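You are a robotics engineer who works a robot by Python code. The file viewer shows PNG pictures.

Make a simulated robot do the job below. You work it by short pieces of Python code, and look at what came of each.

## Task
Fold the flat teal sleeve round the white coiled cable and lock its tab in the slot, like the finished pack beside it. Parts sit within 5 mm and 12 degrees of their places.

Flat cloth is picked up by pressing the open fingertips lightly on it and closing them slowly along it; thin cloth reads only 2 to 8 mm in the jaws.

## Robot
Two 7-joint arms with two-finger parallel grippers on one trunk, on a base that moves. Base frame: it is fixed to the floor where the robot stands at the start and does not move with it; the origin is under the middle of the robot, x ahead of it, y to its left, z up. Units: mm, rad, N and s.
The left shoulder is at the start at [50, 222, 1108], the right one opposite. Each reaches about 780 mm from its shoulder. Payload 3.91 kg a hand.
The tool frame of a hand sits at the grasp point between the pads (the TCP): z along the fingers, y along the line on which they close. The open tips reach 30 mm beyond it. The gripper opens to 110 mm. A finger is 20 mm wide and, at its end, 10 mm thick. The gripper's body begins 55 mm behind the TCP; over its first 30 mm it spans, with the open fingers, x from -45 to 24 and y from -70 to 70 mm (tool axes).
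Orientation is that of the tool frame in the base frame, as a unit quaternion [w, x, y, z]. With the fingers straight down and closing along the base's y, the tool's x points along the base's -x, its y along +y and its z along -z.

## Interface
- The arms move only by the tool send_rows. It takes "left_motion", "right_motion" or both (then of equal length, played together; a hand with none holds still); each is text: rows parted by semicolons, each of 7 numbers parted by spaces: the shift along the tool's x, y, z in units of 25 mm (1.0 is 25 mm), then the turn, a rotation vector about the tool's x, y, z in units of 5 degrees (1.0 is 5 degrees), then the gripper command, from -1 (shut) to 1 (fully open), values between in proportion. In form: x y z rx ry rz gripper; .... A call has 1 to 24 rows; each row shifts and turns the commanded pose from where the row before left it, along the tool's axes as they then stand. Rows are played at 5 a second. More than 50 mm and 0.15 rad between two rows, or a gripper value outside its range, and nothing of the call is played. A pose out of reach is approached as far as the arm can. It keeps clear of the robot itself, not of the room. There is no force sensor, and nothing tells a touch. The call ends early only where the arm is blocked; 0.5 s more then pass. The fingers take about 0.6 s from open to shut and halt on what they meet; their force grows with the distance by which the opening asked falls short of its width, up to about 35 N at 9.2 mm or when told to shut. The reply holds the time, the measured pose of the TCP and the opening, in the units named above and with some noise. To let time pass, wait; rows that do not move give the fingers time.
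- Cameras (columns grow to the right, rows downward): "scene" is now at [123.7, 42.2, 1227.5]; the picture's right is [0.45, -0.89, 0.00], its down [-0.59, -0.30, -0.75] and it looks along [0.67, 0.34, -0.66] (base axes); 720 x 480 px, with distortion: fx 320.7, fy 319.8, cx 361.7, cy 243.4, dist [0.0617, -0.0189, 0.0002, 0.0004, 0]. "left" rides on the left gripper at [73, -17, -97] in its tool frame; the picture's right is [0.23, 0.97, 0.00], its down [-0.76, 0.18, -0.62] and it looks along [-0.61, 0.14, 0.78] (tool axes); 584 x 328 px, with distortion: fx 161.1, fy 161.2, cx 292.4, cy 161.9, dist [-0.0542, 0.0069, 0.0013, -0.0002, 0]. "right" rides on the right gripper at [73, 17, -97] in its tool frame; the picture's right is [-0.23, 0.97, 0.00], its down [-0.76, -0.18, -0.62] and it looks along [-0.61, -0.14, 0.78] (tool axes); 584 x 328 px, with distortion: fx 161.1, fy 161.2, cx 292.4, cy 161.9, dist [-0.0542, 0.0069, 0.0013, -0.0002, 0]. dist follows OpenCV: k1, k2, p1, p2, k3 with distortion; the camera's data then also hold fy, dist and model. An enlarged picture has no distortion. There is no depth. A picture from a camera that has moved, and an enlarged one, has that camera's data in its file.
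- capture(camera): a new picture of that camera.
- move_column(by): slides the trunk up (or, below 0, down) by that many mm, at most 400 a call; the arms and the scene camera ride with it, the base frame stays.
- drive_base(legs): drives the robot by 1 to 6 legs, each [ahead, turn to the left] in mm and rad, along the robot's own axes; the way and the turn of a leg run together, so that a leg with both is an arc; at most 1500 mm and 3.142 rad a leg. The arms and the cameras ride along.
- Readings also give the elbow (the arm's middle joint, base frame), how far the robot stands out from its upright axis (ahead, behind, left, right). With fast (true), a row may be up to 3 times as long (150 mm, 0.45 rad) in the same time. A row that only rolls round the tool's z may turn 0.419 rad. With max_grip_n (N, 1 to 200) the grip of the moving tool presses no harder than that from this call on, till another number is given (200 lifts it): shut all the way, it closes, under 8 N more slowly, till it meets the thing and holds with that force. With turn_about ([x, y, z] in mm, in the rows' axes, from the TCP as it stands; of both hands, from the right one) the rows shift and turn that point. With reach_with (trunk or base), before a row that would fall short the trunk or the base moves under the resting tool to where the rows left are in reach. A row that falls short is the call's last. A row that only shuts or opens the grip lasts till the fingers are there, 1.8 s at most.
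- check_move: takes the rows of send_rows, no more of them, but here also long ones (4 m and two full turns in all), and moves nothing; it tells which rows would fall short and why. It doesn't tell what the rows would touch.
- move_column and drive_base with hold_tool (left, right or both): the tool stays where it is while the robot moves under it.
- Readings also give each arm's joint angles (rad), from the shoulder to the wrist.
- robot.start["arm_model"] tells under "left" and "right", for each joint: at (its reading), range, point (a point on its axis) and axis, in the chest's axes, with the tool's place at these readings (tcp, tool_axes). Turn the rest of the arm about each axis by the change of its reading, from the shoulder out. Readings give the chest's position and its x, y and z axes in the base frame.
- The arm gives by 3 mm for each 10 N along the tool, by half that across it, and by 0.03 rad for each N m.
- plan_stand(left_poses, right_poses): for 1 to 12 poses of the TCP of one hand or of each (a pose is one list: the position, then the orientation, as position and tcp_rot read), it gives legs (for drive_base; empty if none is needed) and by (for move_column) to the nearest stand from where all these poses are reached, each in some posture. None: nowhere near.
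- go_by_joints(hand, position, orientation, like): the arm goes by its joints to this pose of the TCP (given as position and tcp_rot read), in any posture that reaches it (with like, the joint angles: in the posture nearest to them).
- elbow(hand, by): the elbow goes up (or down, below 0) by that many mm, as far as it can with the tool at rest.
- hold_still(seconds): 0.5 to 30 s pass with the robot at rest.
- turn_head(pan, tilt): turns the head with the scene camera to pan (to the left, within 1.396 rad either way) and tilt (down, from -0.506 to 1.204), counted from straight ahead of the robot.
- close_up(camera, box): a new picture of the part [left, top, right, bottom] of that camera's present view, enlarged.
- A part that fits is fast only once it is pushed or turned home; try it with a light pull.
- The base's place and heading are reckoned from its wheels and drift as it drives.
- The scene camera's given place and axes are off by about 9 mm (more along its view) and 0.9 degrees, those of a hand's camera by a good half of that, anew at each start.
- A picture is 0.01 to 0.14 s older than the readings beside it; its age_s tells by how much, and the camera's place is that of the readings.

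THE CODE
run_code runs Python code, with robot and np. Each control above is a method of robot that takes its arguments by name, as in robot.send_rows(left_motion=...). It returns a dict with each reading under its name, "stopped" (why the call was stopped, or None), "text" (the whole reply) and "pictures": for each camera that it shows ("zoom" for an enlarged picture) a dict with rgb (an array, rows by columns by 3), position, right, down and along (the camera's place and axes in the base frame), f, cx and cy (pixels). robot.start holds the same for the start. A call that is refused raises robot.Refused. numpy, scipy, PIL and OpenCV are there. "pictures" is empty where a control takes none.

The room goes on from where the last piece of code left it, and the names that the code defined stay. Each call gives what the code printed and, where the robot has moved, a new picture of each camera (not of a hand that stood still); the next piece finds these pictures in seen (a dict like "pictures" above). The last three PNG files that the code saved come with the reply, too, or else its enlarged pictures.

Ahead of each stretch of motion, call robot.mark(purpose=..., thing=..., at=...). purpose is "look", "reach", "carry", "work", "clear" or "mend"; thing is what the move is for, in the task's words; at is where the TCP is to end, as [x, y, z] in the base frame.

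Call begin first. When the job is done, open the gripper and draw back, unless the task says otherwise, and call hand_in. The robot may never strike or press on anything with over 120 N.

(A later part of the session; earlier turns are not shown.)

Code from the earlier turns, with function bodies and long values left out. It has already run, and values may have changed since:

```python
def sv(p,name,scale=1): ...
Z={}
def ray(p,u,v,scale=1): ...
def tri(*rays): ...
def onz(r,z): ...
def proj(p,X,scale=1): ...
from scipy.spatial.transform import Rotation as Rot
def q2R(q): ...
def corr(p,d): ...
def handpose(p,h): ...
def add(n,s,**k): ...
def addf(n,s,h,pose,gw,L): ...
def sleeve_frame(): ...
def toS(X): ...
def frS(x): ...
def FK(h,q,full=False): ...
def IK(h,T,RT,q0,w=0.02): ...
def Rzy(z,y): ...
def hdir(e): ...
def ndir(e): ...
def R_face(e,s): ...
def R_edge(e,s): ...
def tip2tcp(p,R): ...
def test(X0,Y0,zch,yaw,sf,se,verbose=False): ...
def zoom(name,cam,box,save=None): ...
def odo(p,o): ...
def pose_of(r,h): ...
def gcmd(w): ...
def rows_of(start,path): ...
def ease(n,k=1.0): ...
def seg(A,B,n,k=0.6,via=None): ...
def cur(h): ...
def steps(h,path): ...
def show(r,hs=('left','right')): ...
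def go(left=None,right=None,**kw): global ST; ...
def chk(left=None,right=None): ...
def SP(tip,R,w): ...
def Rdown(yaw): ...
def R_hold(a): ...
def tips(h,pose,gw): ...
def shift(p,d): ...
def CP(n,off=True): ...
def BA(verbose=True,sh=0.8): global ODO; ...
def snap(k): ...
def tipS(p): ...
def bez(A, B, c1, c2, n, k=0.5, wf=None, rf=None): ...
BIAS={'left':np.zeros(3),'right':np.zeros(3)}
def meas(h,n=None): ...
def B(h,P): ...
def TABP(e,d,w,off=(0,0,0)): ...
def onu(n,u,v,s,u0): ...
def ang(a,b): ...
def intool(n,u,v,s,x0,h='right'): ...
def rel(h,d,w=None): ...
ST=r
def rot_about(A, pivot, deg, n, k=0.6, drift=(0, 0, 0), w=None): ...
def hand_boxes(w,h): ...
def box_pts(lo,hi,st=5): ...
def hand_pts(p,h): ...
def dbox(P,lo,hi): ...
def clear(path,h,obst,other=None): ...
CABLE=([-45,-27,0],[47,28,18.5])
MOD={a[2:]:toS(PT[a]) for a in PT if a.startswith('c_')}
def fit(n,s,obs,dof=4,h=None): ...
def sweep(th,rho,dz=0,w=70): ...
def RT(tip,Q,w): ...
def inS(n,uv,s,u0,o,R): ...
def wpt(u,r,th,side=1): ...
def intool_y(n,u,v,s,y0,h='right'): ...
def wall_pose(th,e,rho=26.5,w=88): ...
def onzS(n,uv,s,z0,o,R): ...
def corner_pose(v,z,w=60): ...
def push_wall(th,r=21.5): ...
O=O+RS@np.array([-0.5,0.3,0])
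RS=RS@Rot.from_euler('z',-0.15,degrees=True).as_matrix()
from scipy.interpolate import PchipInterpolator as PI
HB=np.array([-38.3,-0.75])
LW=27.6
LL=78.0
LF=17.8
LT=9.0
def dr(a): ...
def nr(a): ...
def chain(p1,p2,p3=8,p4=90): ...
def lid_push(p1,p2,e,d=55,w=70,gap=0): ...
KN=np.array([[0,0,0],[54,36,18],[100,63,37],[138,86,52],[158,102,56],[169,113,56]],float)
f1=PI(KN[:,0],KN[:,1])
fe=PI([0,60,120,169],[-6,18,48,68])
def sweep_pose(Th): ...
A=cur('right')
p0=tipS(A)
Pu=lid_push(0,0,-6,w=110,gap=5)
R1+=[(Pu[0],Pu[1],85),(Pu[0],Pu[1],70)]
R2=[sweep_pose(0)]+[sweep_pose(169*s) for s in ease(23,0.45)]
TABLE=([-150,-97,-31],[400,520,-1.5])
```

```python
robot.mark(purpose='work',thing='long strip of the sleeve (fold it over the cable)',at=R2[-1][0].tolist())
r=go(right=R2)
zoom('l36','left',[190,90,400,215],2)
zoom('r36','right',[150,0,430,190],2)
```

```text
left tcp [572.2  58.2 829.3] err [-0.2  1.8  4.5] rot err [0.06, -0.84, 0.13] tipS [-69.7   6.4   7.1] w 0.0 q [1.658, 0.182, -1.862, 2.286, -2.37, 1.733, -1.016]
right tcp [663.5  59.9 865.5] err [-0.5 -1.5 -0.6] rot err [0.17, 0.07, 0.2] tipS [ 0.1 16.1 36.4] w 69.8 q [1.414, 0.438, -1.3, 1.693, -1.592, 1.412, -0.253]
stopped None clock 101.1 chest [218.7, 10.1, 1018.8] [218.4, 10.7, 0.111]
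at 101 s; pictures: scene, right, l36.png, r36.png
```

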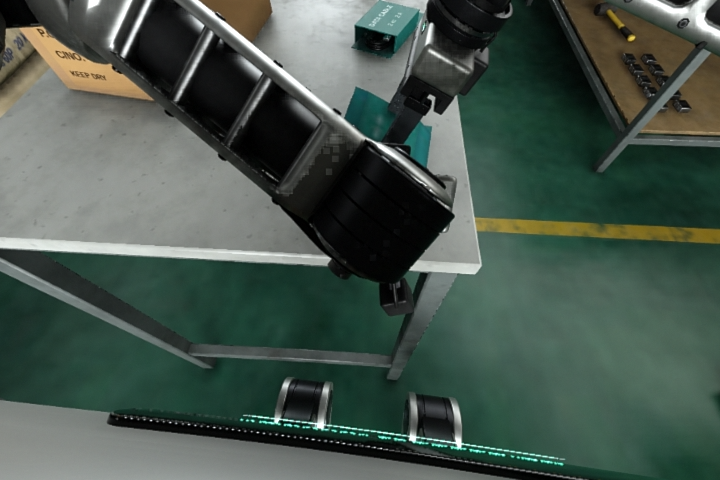

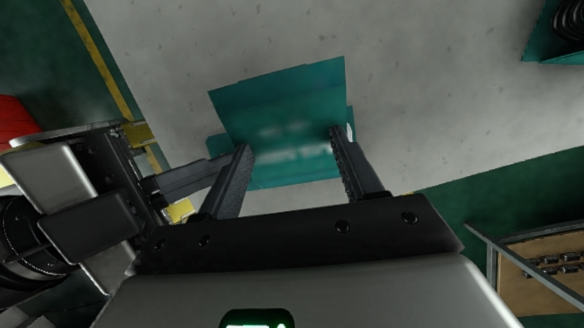

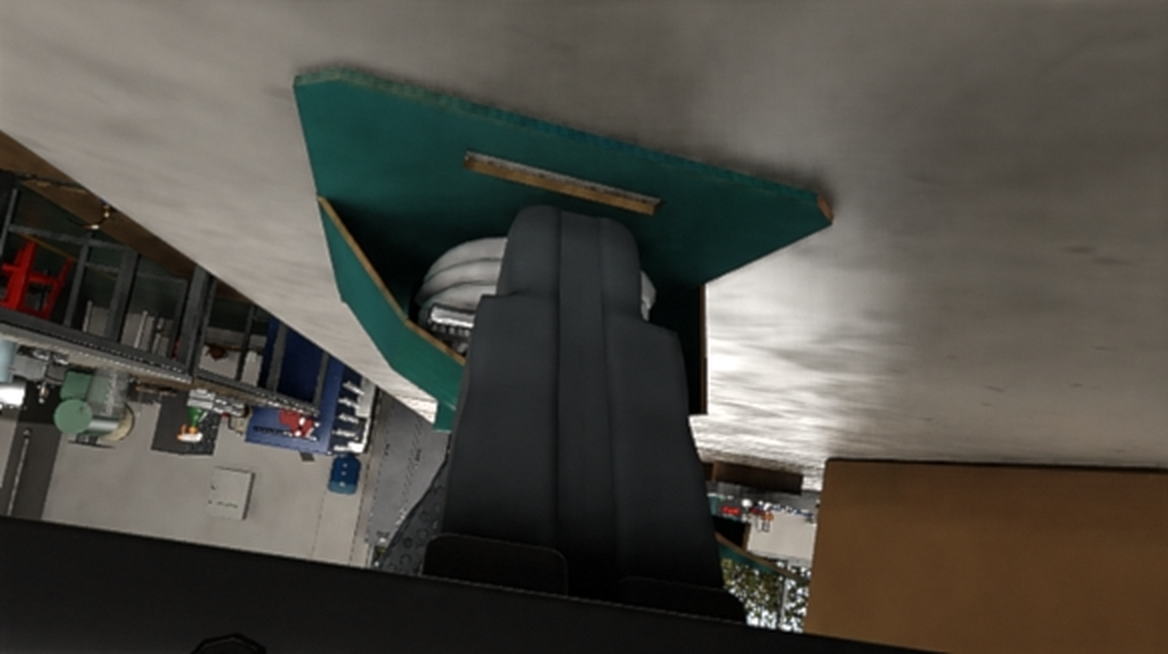

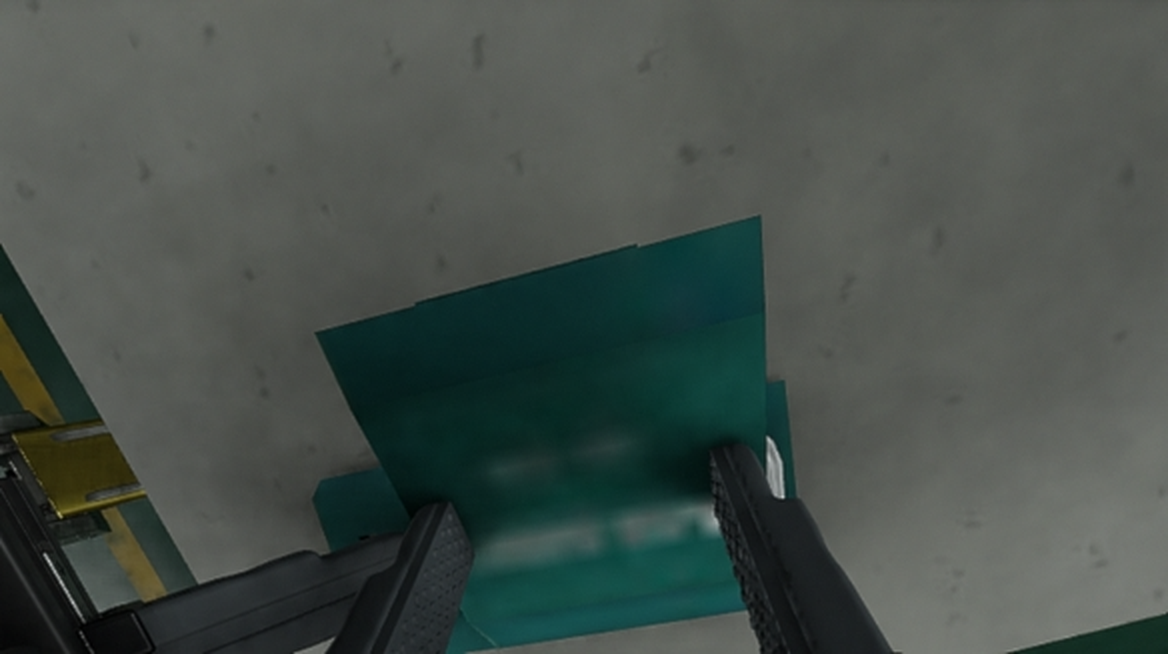

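```python
import inspect
zoom('l37','left',[146,60,438,224+60],2)
zoom('r37','right',[100,0,484,260],2)
p=robot.capture(camera='scene')['pictures']['scene'];print(p['rgb'].shape)
from PIL import Image
Image.fromarray(p['rgb']).resize((1440,960)).save('sc.png')
print(MOD)
print(ST['text'])
```

```text
(480, 720, 3)
{'Bfl': array([65.9, 37.7,  0. ]), 'Bfr': array([ 65.7, -37.9,   0. ]), 'E1': array([-97.7,  37.8,   0. ]), 'E2': array([-103.7,   32.1,    0. ]), 'E3': array([-103.6,  -32.3,    0. ]), 'E4': array([-97.8, -38.1,   0. ]), 'Hfl': array([-83.9,  14.9,   0. ]), 'Hfr': array([-83.9, -15. ,   0. ]), 'Hnl': array([-90.7,  14.7,   0. ]), 'Hnr': array([-90.5, -15.1,   0. ]), 'Lfi': array([21.3, 44.1,  0. ]), 'Lfo': array([21.4, 49.3,  0. ]), 'Lni': array([-20.7,  44.3,   0. ]), 'Lno': array([-20.7,  49.3,   0. ]), 'Sf': array([ 49.8, -38.3,   0. ]), 'Sn': array([-49.8, -38.3,   0. ]), 'Wfo': array([49.9, 64.6,  0. ]), 'Wfr': array([49.7, 38.2,  0. ]), 'Wno': array([-49.6,  64.5,   0. ]), 'Wnr': array([-49.7,  38.3,   0. ])}
clock: 101.1
left_position: [572.2, 58.2, 829.3]
left_tcp_rot: [0.389, -0.043, 0.92, 0.018]
left_gripper_width: 0.0
left_joint angles: [1.658, 0.182, -1.862, 2.286, -2.37, 1.733, -1.016]
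left_elbow: [534.0, 304.2, 1041.3]
right_position: [663.5, 59.9, 865.5]
right_tcp_rot: [-0.138, 0.686, 0.702, 0.134]
right_gripper_width: 69.8
right_joint angles: [1.414, 0.438, -1.3, 1.693, -1.592, 1.412, -0.253]
right_elbow: [578.8, -278.8, 978.5]
right joints allow a turn about the tool's z of: [3.142, -2.618]
trunk travel left (down, up): [-260.0, 222.0]
robot x, y, heading: [218.4, 10.7, 0.111]
stands out: [502.0, 293.0, 326.0, 396.0]
chest position: [218.7, 10.1, 1018.8]
chest axes: [[0.9937, 0.112, 0.0009], [-0.112, 0.9937, 0.0], [-0.0009, -0.0001, 1.0]]
head pan, tilt: [0.12, 1.0]
at 101 s; pictures: l37.png, r37.png, sc.png
```

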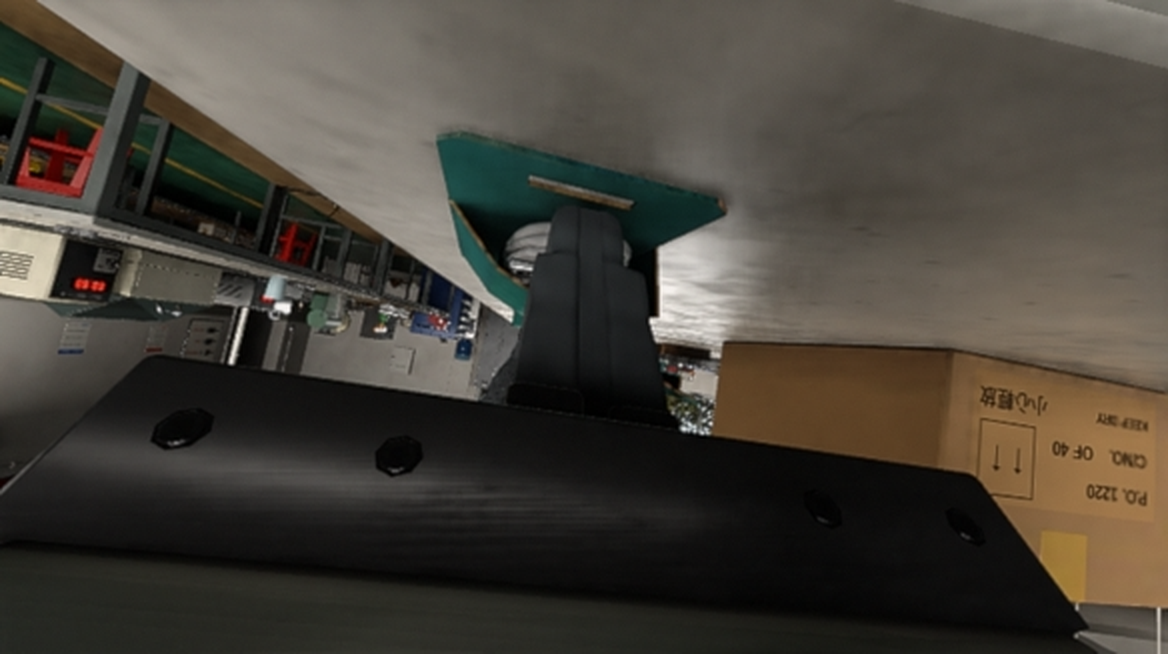

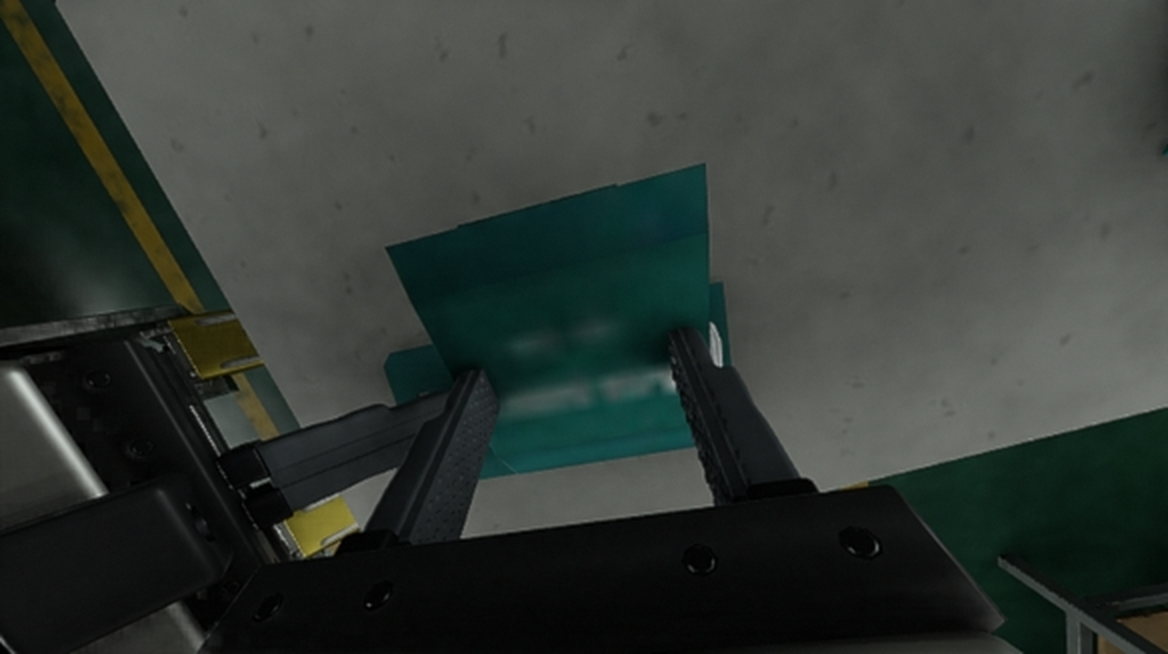

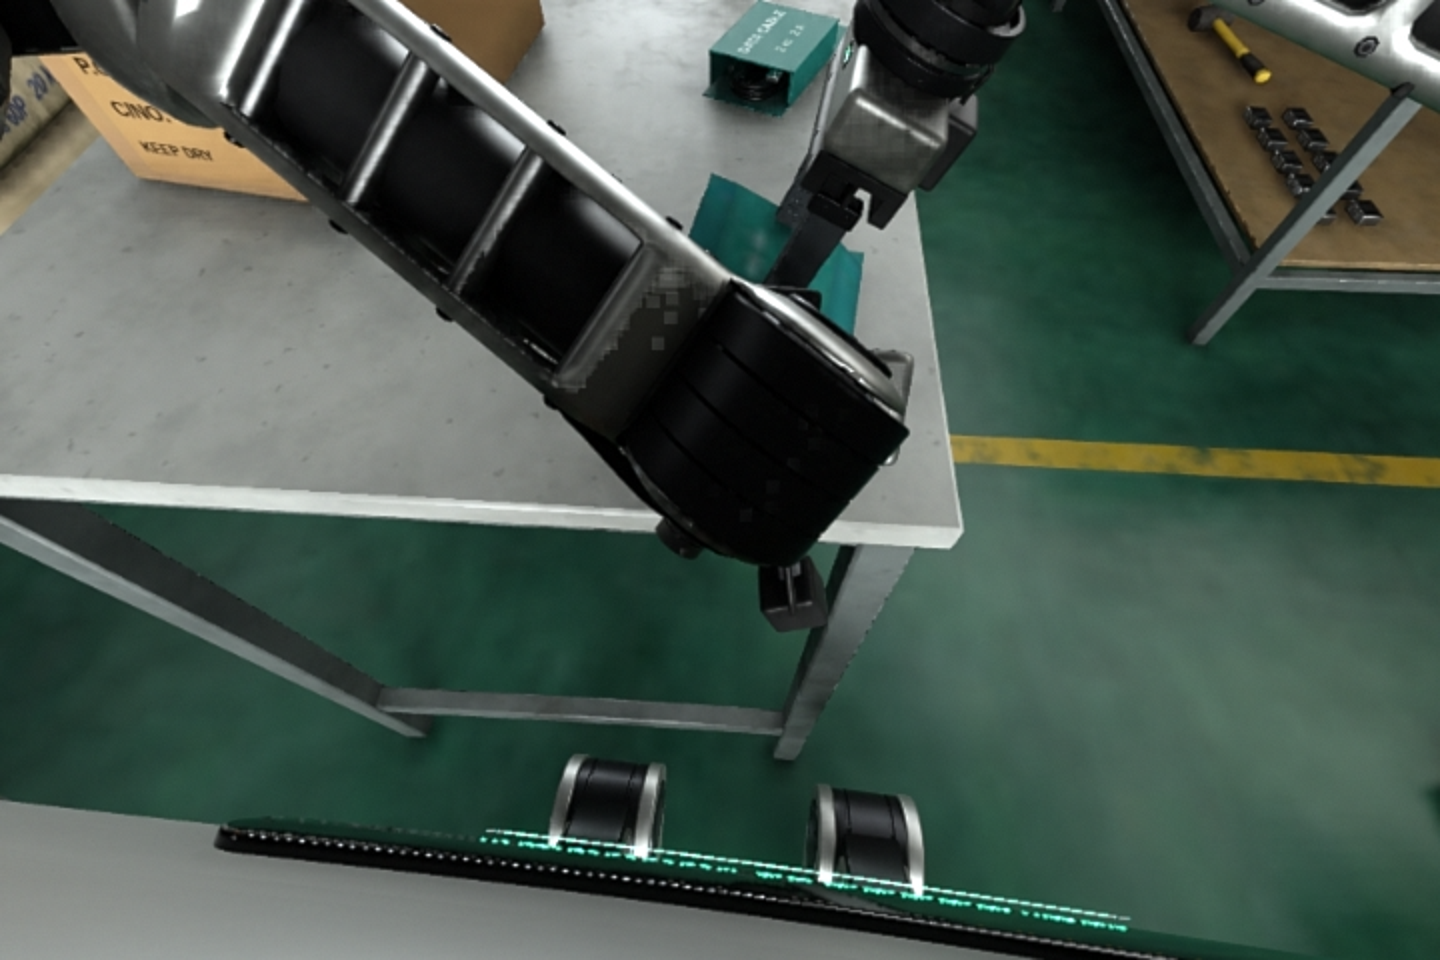

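```python
zoom('l38','left',[235,85,345,175],2)
zoom('r38','right',[205,45,365,175],2)
zoom('s38','scene',[330,70,450,180],2)
print(Z['l38']['rgb'].shape,Z['r38']['rgb'].shape)
```

```text
(327, 584, 3) (327, 584, 3)
at 101 s; pictures: l38.png, r38.png, s38.png
```

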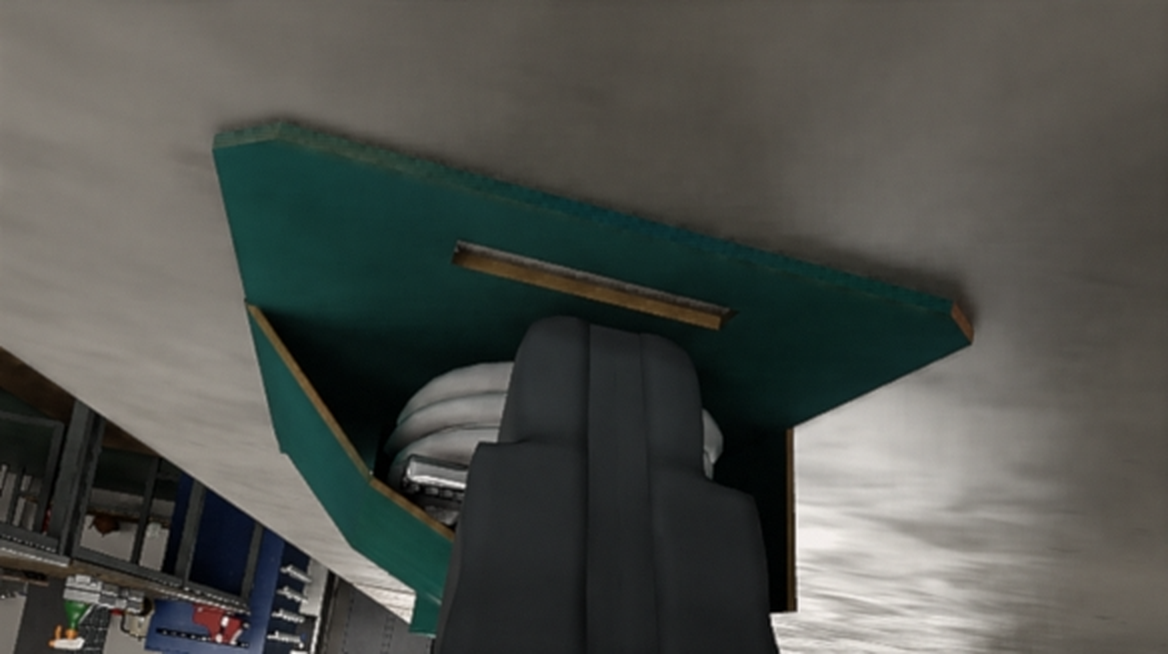

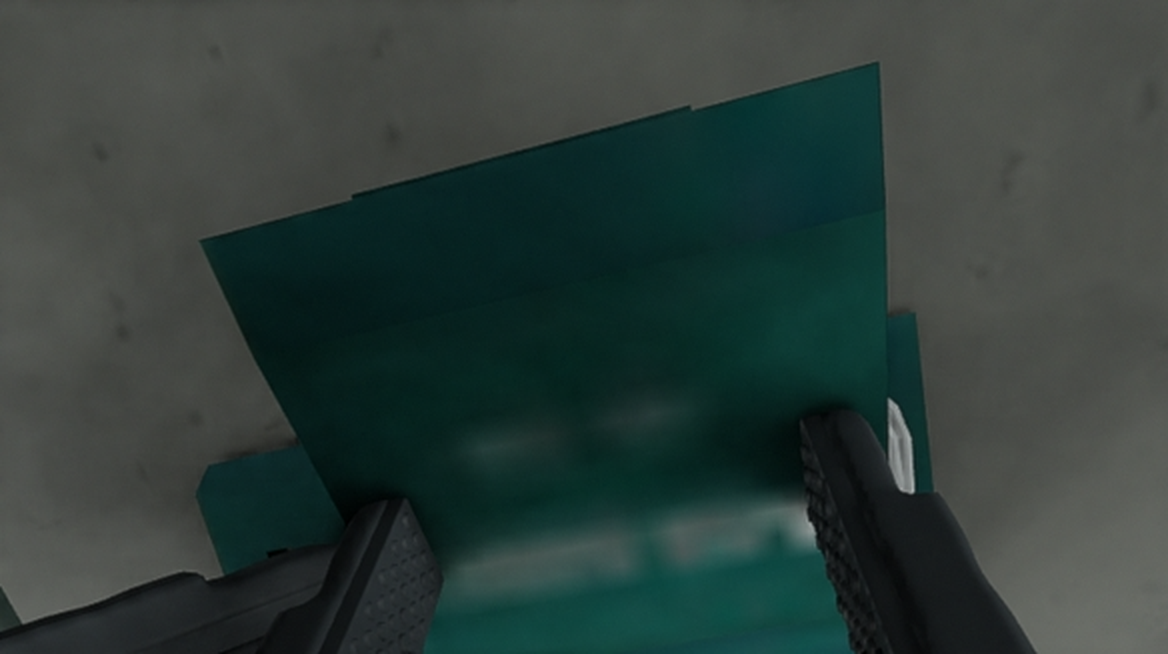

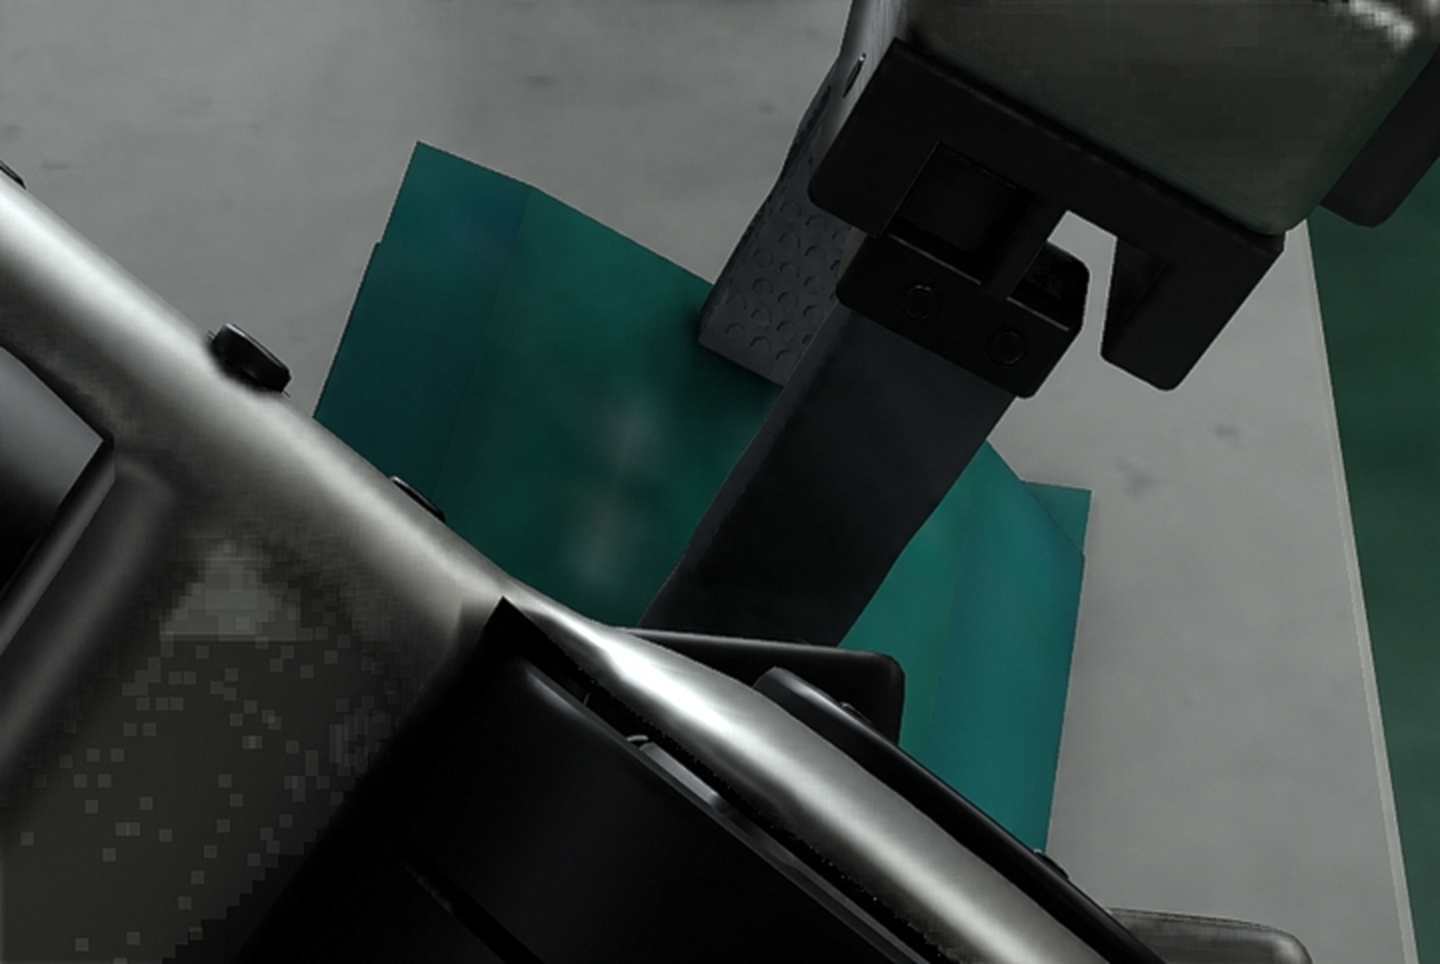

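```python
o,R=fit('l38',2,[('E4',(214,151)),('E3',(282,139)),('E2',(951,312)),('E1',(972,342)),('Hfr',(452,264)),('Hfl',(718,330))])
for nm,uv in [('root',(252,304)),('lidhinge',(373,479)),('lidpt',(452,534)),('slotroot',(791,430)),('slottop',(793,611))]:
    print(nm,inS('l38',uv,2,-49.7,o,R))
for nm,uv in [('far root',(282,452)),('far lid hinge',(352,548)),('far lid',(414,591))]:
    print(nm,inS('l38',uv,2,49.7,o,R))
print('CABLE',CABLE,'TABLE',TABLE)
for nm,uv,u0 in [('flapend n',(201,240),-49.7),('flapend f',(878,62),49.7),('flaph n',(262,366),-49.7),('flaph f',(885,210),49.7)]:
    print(nm,inS('r38',uv,2,u0,O,RS))
for nm,uv,u0 in [('flapend f',(418,142),49.7),('flaph f',(531,185),49.7),('lid h',(1003,460),49.7),('root',(1084,556),49.7)]:
    print(nm,inS('s38',uv,2,u0,O,RS))
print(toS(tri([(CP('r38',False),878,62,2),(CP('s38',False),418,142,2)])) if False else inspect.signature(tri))
```

```text
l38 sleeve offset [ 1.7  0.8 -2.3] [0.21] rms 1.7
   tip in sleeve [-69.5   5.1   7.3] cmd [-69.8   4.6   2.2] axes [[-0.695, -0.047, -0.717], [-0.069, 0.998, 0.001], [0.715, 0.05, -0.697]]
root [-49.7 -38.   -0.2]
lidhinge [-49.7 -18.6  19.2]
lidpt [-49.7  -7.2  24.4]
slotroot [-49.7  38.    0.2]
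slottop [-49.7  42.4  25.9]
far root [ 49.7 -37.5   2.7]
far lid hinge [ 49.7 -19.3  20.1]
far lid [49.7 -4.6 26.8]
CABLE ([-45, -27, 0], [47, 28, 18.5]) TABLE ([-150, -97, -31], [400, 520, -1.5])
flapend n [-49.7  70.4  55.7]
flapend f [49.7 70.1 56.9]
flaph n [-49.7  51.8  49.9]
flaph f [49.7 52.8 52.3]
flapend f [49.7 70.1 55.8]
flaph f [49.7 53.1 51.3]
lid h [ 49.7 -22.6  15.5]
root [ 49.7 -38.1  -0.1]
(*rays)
at 101 s; pictures: none, as the robot has not moved
```

```python
for uv in [(888,399),(903,420),(913,450),(915,490)]:
    print(uv,[onzS('r38',uv,2,z,O,RS).round(1).tolist() for z in (4,10,16)])
print('base far corner',onzS('r38',(915,313),2,0,O,RS), 'hdr',onzS('r38',(208,465),2,0,O,RS),onzS('r38',(196,494),2,0,O,RS))
for uv in [(388,455),(400,412),(450,372),(510,362),(722,440),(705,410)]:
    print(uv,[inS('l38',uv,2,u,o,R).round(1).tolist() for u in (-45,-35,-25,-10)])
print([k for k in Z.keys()])
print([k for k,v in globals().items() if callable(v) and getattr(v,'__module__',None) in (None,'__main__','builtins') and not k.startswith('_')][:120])
```

```text
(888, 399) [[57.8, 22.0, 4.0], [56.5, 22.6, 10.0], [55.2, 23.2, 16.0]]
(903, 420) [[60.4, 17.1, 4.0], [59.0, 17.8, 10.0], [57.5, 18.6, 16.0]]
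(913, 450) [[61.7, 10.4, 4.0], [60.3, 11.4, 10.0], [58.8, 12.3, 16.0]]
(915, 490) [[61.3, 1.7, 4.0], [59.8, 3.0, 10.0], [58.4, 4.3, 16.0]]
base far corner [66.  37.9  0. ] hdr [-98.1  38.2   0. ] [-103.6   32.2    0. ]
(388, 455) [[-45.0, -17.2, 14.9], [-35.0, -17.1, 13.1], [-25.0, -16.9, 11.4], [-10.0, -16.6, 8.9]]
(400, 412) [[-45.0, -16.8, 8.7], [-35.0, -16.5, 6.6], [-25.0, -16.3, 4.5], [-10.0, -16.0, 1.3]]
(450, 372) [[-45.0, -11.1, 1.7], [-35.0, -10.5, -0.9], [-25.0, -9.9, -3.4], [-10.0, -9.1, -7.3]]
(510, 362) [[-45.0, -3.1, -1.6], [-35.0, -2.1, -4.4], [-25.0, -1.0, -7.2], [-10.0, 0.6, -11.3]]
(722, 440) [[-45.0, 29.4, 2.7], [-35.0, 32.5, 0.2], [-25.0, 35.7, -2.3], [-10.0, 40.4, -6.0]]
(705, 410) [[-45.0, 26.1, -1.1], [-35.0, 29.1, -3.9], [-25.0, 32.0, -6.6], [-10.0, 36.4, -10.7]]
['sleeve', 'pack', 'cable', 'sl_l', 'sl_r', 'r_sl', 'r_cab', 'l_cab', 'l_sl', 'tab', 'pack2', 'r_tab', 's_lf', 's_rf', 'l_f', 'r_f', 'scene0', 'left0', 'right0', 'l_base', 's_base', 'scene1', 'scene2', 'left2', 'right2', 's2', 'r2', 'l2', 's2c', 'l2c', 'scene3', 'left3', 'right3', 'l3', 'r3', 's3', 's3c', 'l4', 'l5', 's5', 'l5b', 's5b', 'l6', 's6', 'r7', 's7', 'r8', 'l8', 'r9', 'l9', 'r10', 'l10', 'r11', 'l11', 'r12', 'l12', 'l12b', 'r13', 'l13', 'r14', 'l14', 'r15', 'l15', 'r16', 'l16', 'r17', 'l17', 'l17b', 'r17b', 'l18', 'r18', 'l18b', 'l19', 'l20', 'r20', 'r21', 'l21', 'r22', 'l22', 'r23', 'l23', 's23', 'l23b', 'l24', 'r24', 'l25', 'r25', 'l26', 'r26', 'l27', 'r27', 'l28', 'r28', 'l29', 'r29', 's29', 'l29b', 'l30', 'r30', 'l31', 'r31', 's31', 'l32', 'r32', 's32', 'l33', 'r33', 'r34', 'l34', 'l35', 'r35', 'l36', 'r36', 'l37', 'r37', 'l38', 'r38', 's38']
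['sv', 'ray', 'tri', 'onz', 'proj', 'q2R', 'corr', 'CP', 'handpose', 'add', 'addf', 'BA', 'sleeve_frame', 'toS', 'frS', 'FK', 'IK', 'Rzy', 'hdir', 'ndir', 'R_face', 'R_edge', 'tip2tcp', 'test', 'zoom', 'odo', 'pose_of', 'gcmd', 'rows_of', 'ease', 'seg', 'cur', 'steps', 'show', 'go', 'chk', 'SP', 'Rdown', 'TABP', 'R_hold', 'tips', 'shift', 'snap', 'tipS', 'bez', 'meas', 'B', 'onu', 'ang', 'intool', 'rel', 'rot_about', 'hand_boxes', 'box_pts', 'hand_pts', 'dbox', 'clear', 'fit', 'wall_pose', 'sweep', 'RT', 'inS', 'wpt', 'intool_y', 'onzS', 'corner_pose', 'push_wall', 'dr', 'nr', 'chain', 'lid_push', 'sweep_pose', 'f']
at 101 s; pictures: none, as the robot has not moved
```

```python
from PIL import Image, ImageDraw
def mosaic(names,fn,cols=2,s=1.2):
    ims=[Image.fromarray(Z[n]['rgb']).resize((int(584*s),int(328*s)),Image.LANCZOS) for n in names]
    w,h=ims[0].size;rows=(len(ims)+cols-1)//cols
    M=Image.new('RGB',(w*cols,h*rows))
    for i,(n,im) in enumerate(zip(names,ims)):
        ImageDraw.Draw(im).text((5,5),n,fill=(255,255,0));M.paste(im,((i%cols)*w,(i//cols)*h))
    M.save(fn)
mosaic(['r32','l32','r33','l33','r34','l34'],'m1.png')
mosaic(['r35','l35','r36','l36','r31','l31'],'m2.png')
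```

```text
at 101 s; pictures: m1.png, m2.png
```

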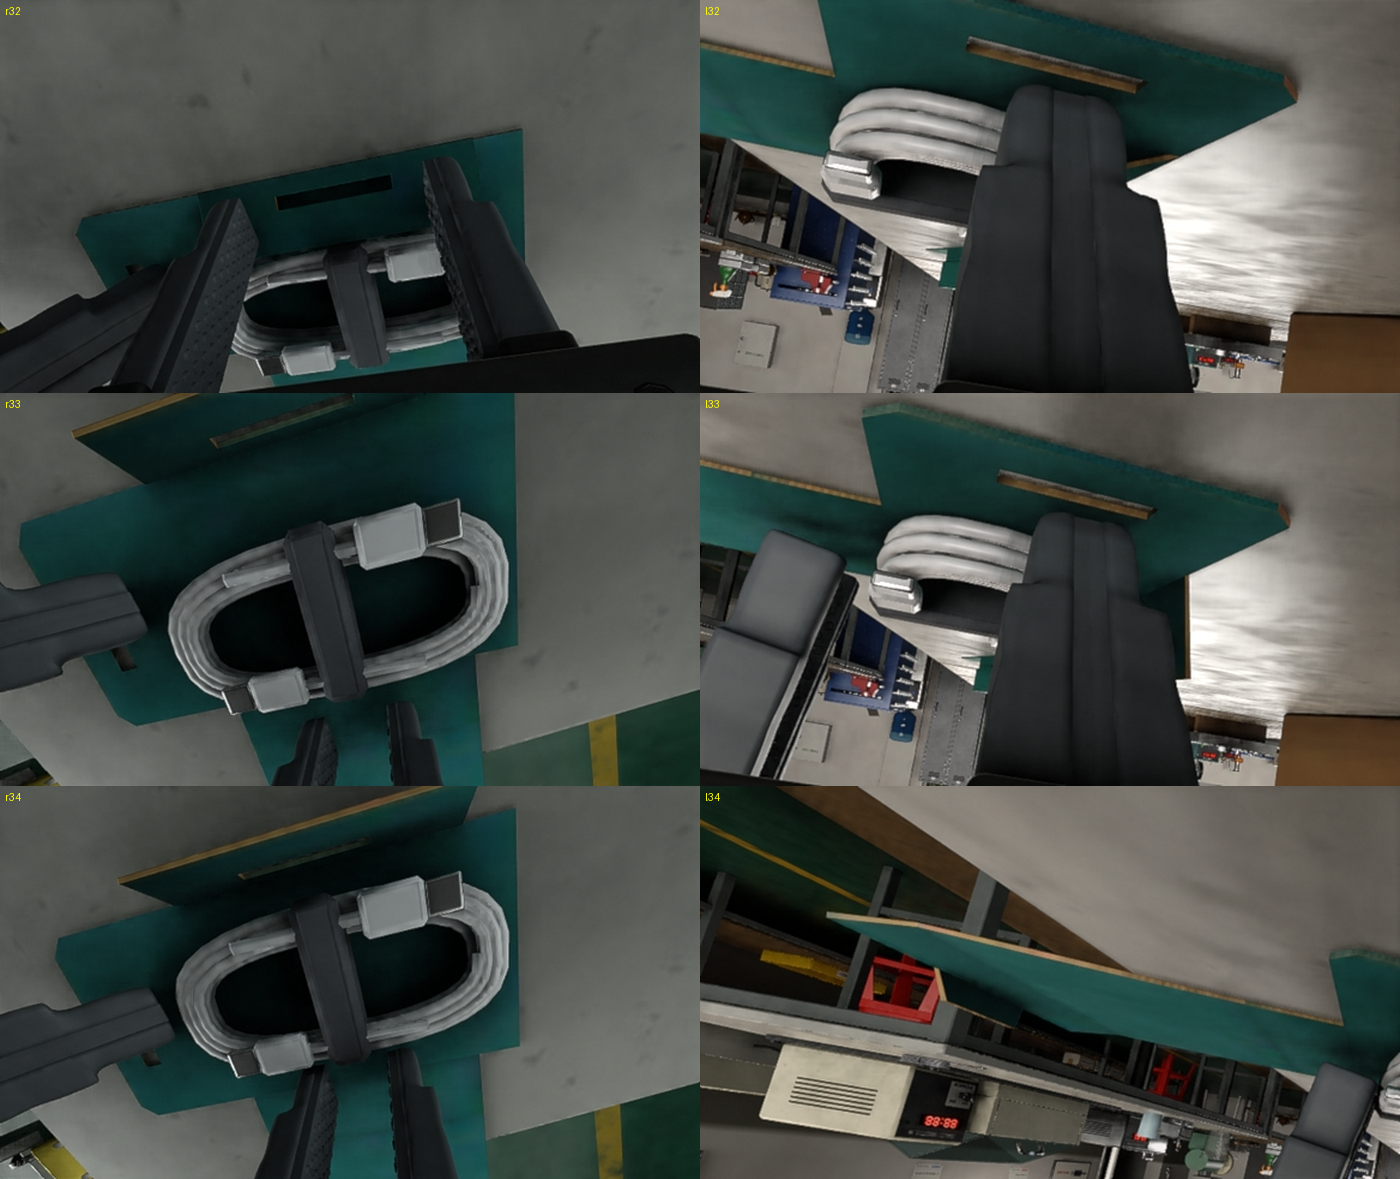

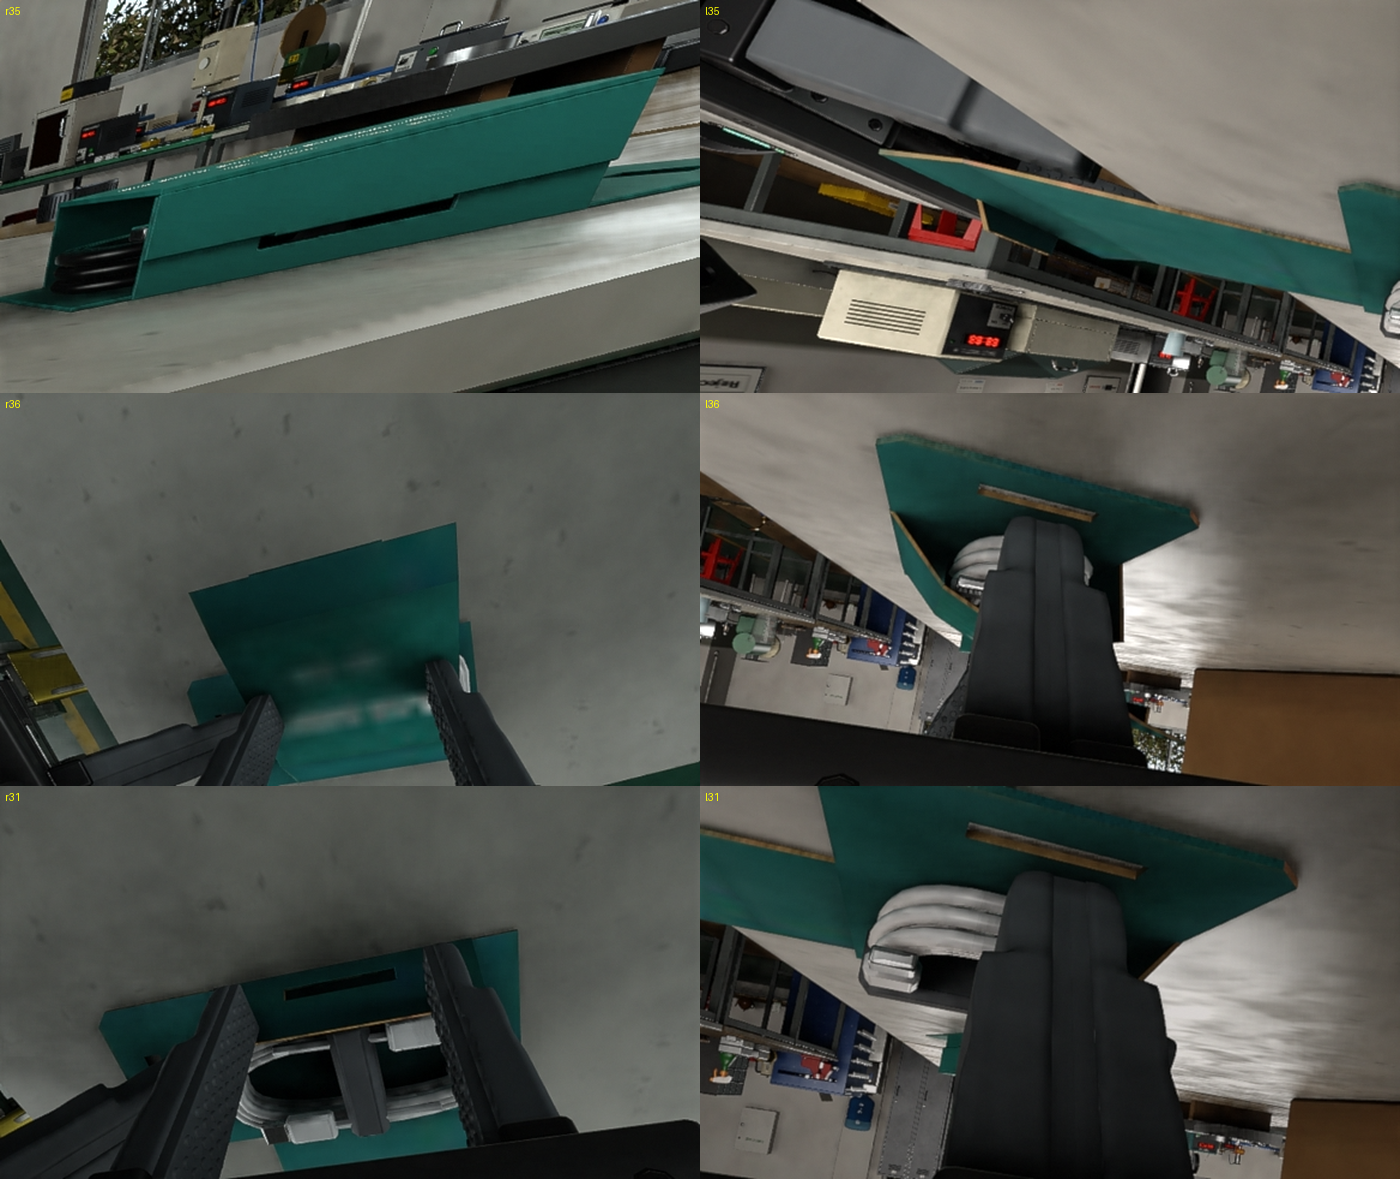

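```python
sv(Z['r34'],'r34.png',2)
for uv in [(847,215),(846,270),(800,160),(294,335),(330,270),(330,420),(780,370),(560,190),(590,455)]:
    print(uv,[onzS('r34',uv,2,z,O,RS).round(1).tolist() for z in (4,10,15)])
print(onzS('r34',(860,38),2,0,O,RS),onzS('r34',(866,432),2,0,O,RS))
zoom('r39','right',[310,100,364,150],2)
```

```text
(847, 215) [[60.8, 11.0, 4.0], [59.0, 11.2, 10.0], [57.6, 11.4, 15.0]]
(846, 270) [[60.3, 1.0, 4.0], [58.5, 1.7, 10.0], [57.1, 2.2, 15.0]]
(800, 160) [[52.4, 22.3, 4.0], [51.0, 22.0, 10.0], [49.8, 21.8, 15.0]]
(294, 335) [[-60.5, 13.9, 4.0], [-56.9, 14.0, 10.0], [-53.9, 14.1, 15.0]]
(330, 270) [[-46.4, 24.4, 4.0], [-43.4, 24.1, 10.0], [-41.0, 23.8, 15.0]]
(330, 420) [[-61.1, -5.9, 4.0], [-57.5, -4.9, 10.0], [-54.5, -4.1, 15.0]]
(780, 370) [[45.4, -16.5, 4.0], [44.3, -15.0, 10.0], [43.4, -13.8, 15.0]]
(560, 190) [[5.9, 27.7, 4.0], [6.5, 27.2, 10.0], [7.1, 26.8, 15.0]]
(590, 455) [[-1.3, -27.2, 4.0], [-0.3, -25.3, 10.0], [0.5, -23.7, 15.0]]
[65.2 38.8  0. ] [ 65.  -36.3   0. ]
at 101 s; pictures: r34.png, r39.png
```

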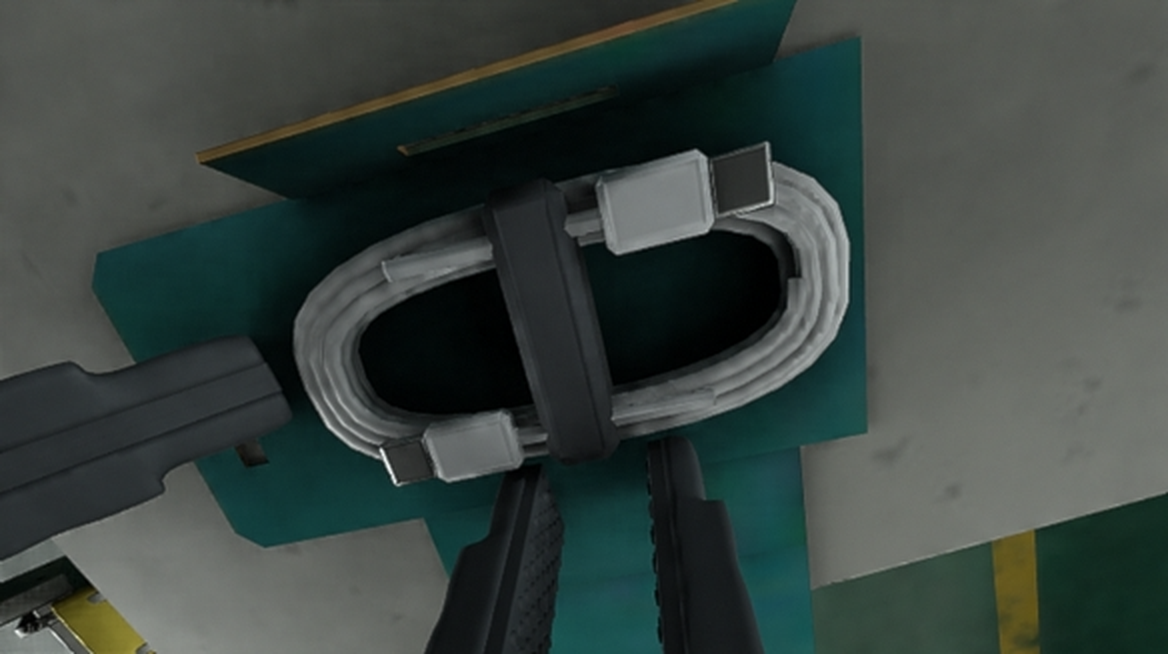

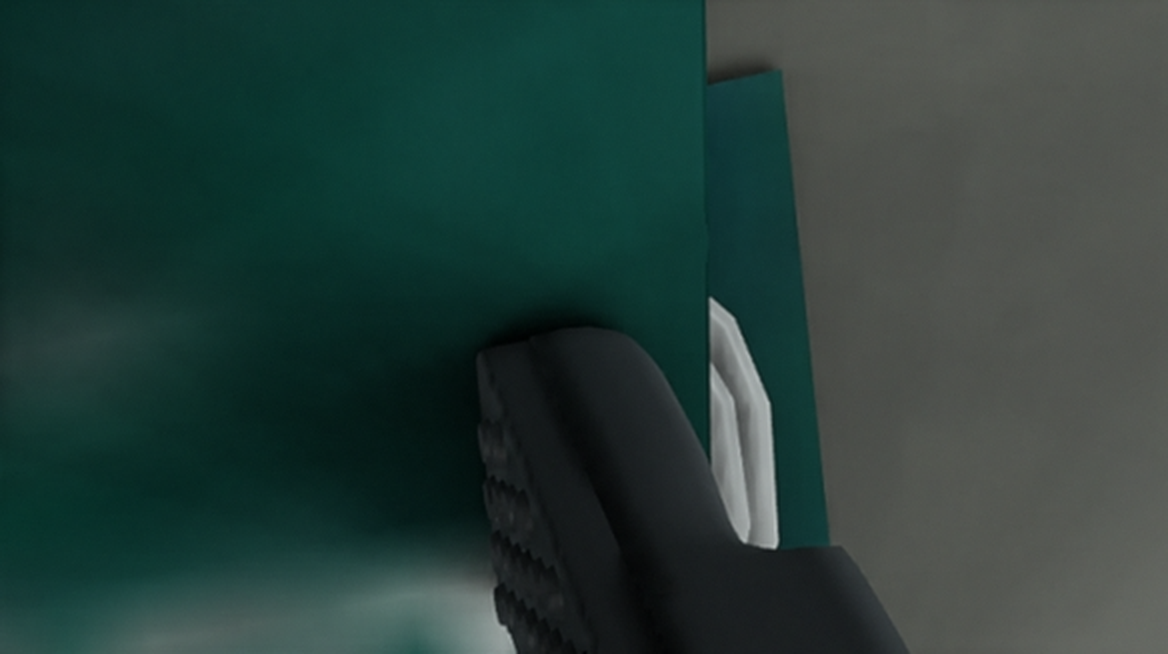

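```python
print(BIAS)
def back_pose(s,w):
    p1=135+(80-135)*s;p2=21+(8-21)*s;e=68+(-24-68)*s
    return lid_push(p1,p2,e,d=48,w=w)
print('start',tipS(back_pose(0,70)),'cmd now',tipS(cur('right')))
d0=cur('right')[0]-back_pose(0,70)[0]
PB=[]
for s in ease(16,0.5):
    s=min(s,1);T,Q,w=back_pose(s,70);PB.append((T+d0*(1-s),Q,70))
PB[-1]=(PB[-1][0],PB[-1][1],90)
PB+= [(PB[-1][0],PB[-1][1],110)]
print(steps('right',PB),[tipS(p).round(0).tolist() for p in PB[::3]],tipS(PB[-1]))
clear(PB,'right',dict(table=TABLE))
chk(right=PB)
# clearance of the two hands at the flap
def grip_pose(p1,p2,d,relang,pen,w):
    Th=p1+p2;e=Th+relang;c=HB+LW*dr(p1)+d*dr(Th);h=hdir(e)[1:]
    return RT(np.array([0,*(c-pen*h)]),RS@R_edge(e,1),w)
for relang in (-105,-100,-95,-90):
  for d in (25,38):
    Pr=grip_pose(92,88,d,relang,10,99)
    print(relang,d,end=' ')
    clear([RT([0,v,z],RS@R_edge(e,1),30) for e,v,z in ((125,50,8),(130,50,9),(135,50,9),(140,50,10),(135,60,40))],'left',dict(table=TABLE),other=[Pr])
```

```text
{'left': array([0., 0., 0.]), 'right': array([-0.7, -1.5, -1.1])}
start [ 0.7 17.  36.3] cmd now [ 0.7 17.5 36.9]
(np.float64(7.1), 0.128) [[1.0, 16.0, 39.0], [1.0, 8.0, 48.0], [1.0, -5.0, 58.0], [1.0, -22.0, 64.0], [1.0, -37.0, 66.0], [1.0, -47.0, 65.0]] [  0.7 -47.4  64.6]
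   table [36, 38, 40, 43, 45, 48, 50, 53, 44, 35, 27, 21, 16, 13, 11, 10, 10]
   hand [24, 24, 24, 24, 24, 25, 27, 31, 37, 43, 47, 48, 49, 50, 52, 45, 36]
every row is in reach
-105 25    table [4, 4, 3, 4, 34]
   hand [30, 40, 50, 50, 35]
-105 38    table [4, 4, 3, 4, 34]
   hand [19, 30, 39, 39, 26]
-100 25    table [4, 4, 3, 4, 34]
   hand [17, 27, 37, 46, 23]
-100 38    table [4, 4, 3, 4, 34]
   hand [6, 18, 28, 38, 13]
-95 25    table [4, 4, 3, 4, 34]
   hand [5, 15, 25, 34, 10]
-95 38    table [4, 4, 3, 4, 34]
   hand [-4, 6, 15, 26, 2]
-90 25    table [4, 4, 3, 4, 34]
   hand [-4, 3, 12, 21, 0]
-90 38    table [4, 4, 3, 4, 34]
   hand [-13, -3, 3, 13, -7]
at 101 s; pictures: scene
```

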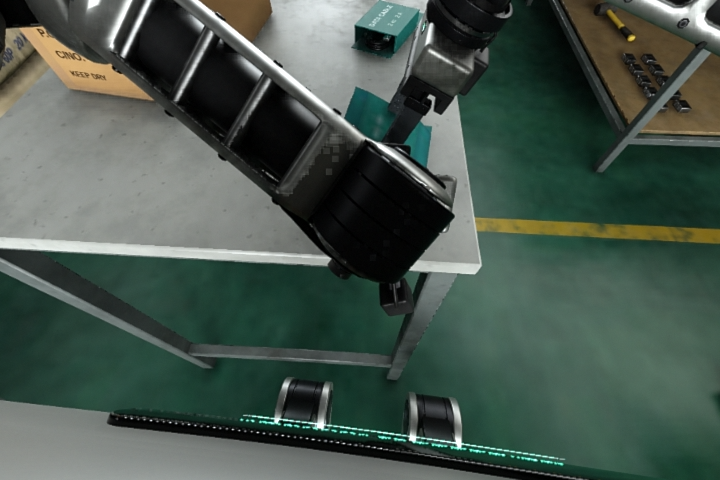

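```python
robot.mark(purpose='mend',thing='teal sleeve: let the lid rise and take it by its edges',at=[float(x) for x in PB[-1][0]])
PB2=PB[:-2]+[(PB[-1][0],PB[-1][1],84),(PB[-1][0],PB[-1][1],110)]
r=go(right=PB2)
print(meas('right'))
zoom('l40','left',[130,90,350,260],2)
zoom('r40','right',[130,60,450,260],2)
zoom('s40','scene',[360,60,520,200],2)
```

```text
left tcp [572.2  58.2 829.3] err [-0.2  1.8  4.5] rot err [0.16, -0.83, 0.18] tipS [-69.7   6.5   7.1] w 0.0 q [1.658, 0.182, -1.862, 2.286, -2.37, 1.733, -1.016]
right tcp [664.7 -21.1 852.2] err [-0.9 -1.5 -1.6] rot err [0.13, -0.08, -0.21] tipS [ -0.1 -48.9  63.1] w 109.4 q [0.319, 0.49, -0.457, 1.552, -0.562, 1.098, -1.716]
stopped None clock 104.9 chest [218.7, 10.0, 1018.8] [218.4, 10.7, 0.111]
(array([ -0.1, -48.9,  63.1]), array([ -0.8, -49.1,  61.6]))
at 105 s; pictures: scene, right, l40.png, r40.png, s40.png
```

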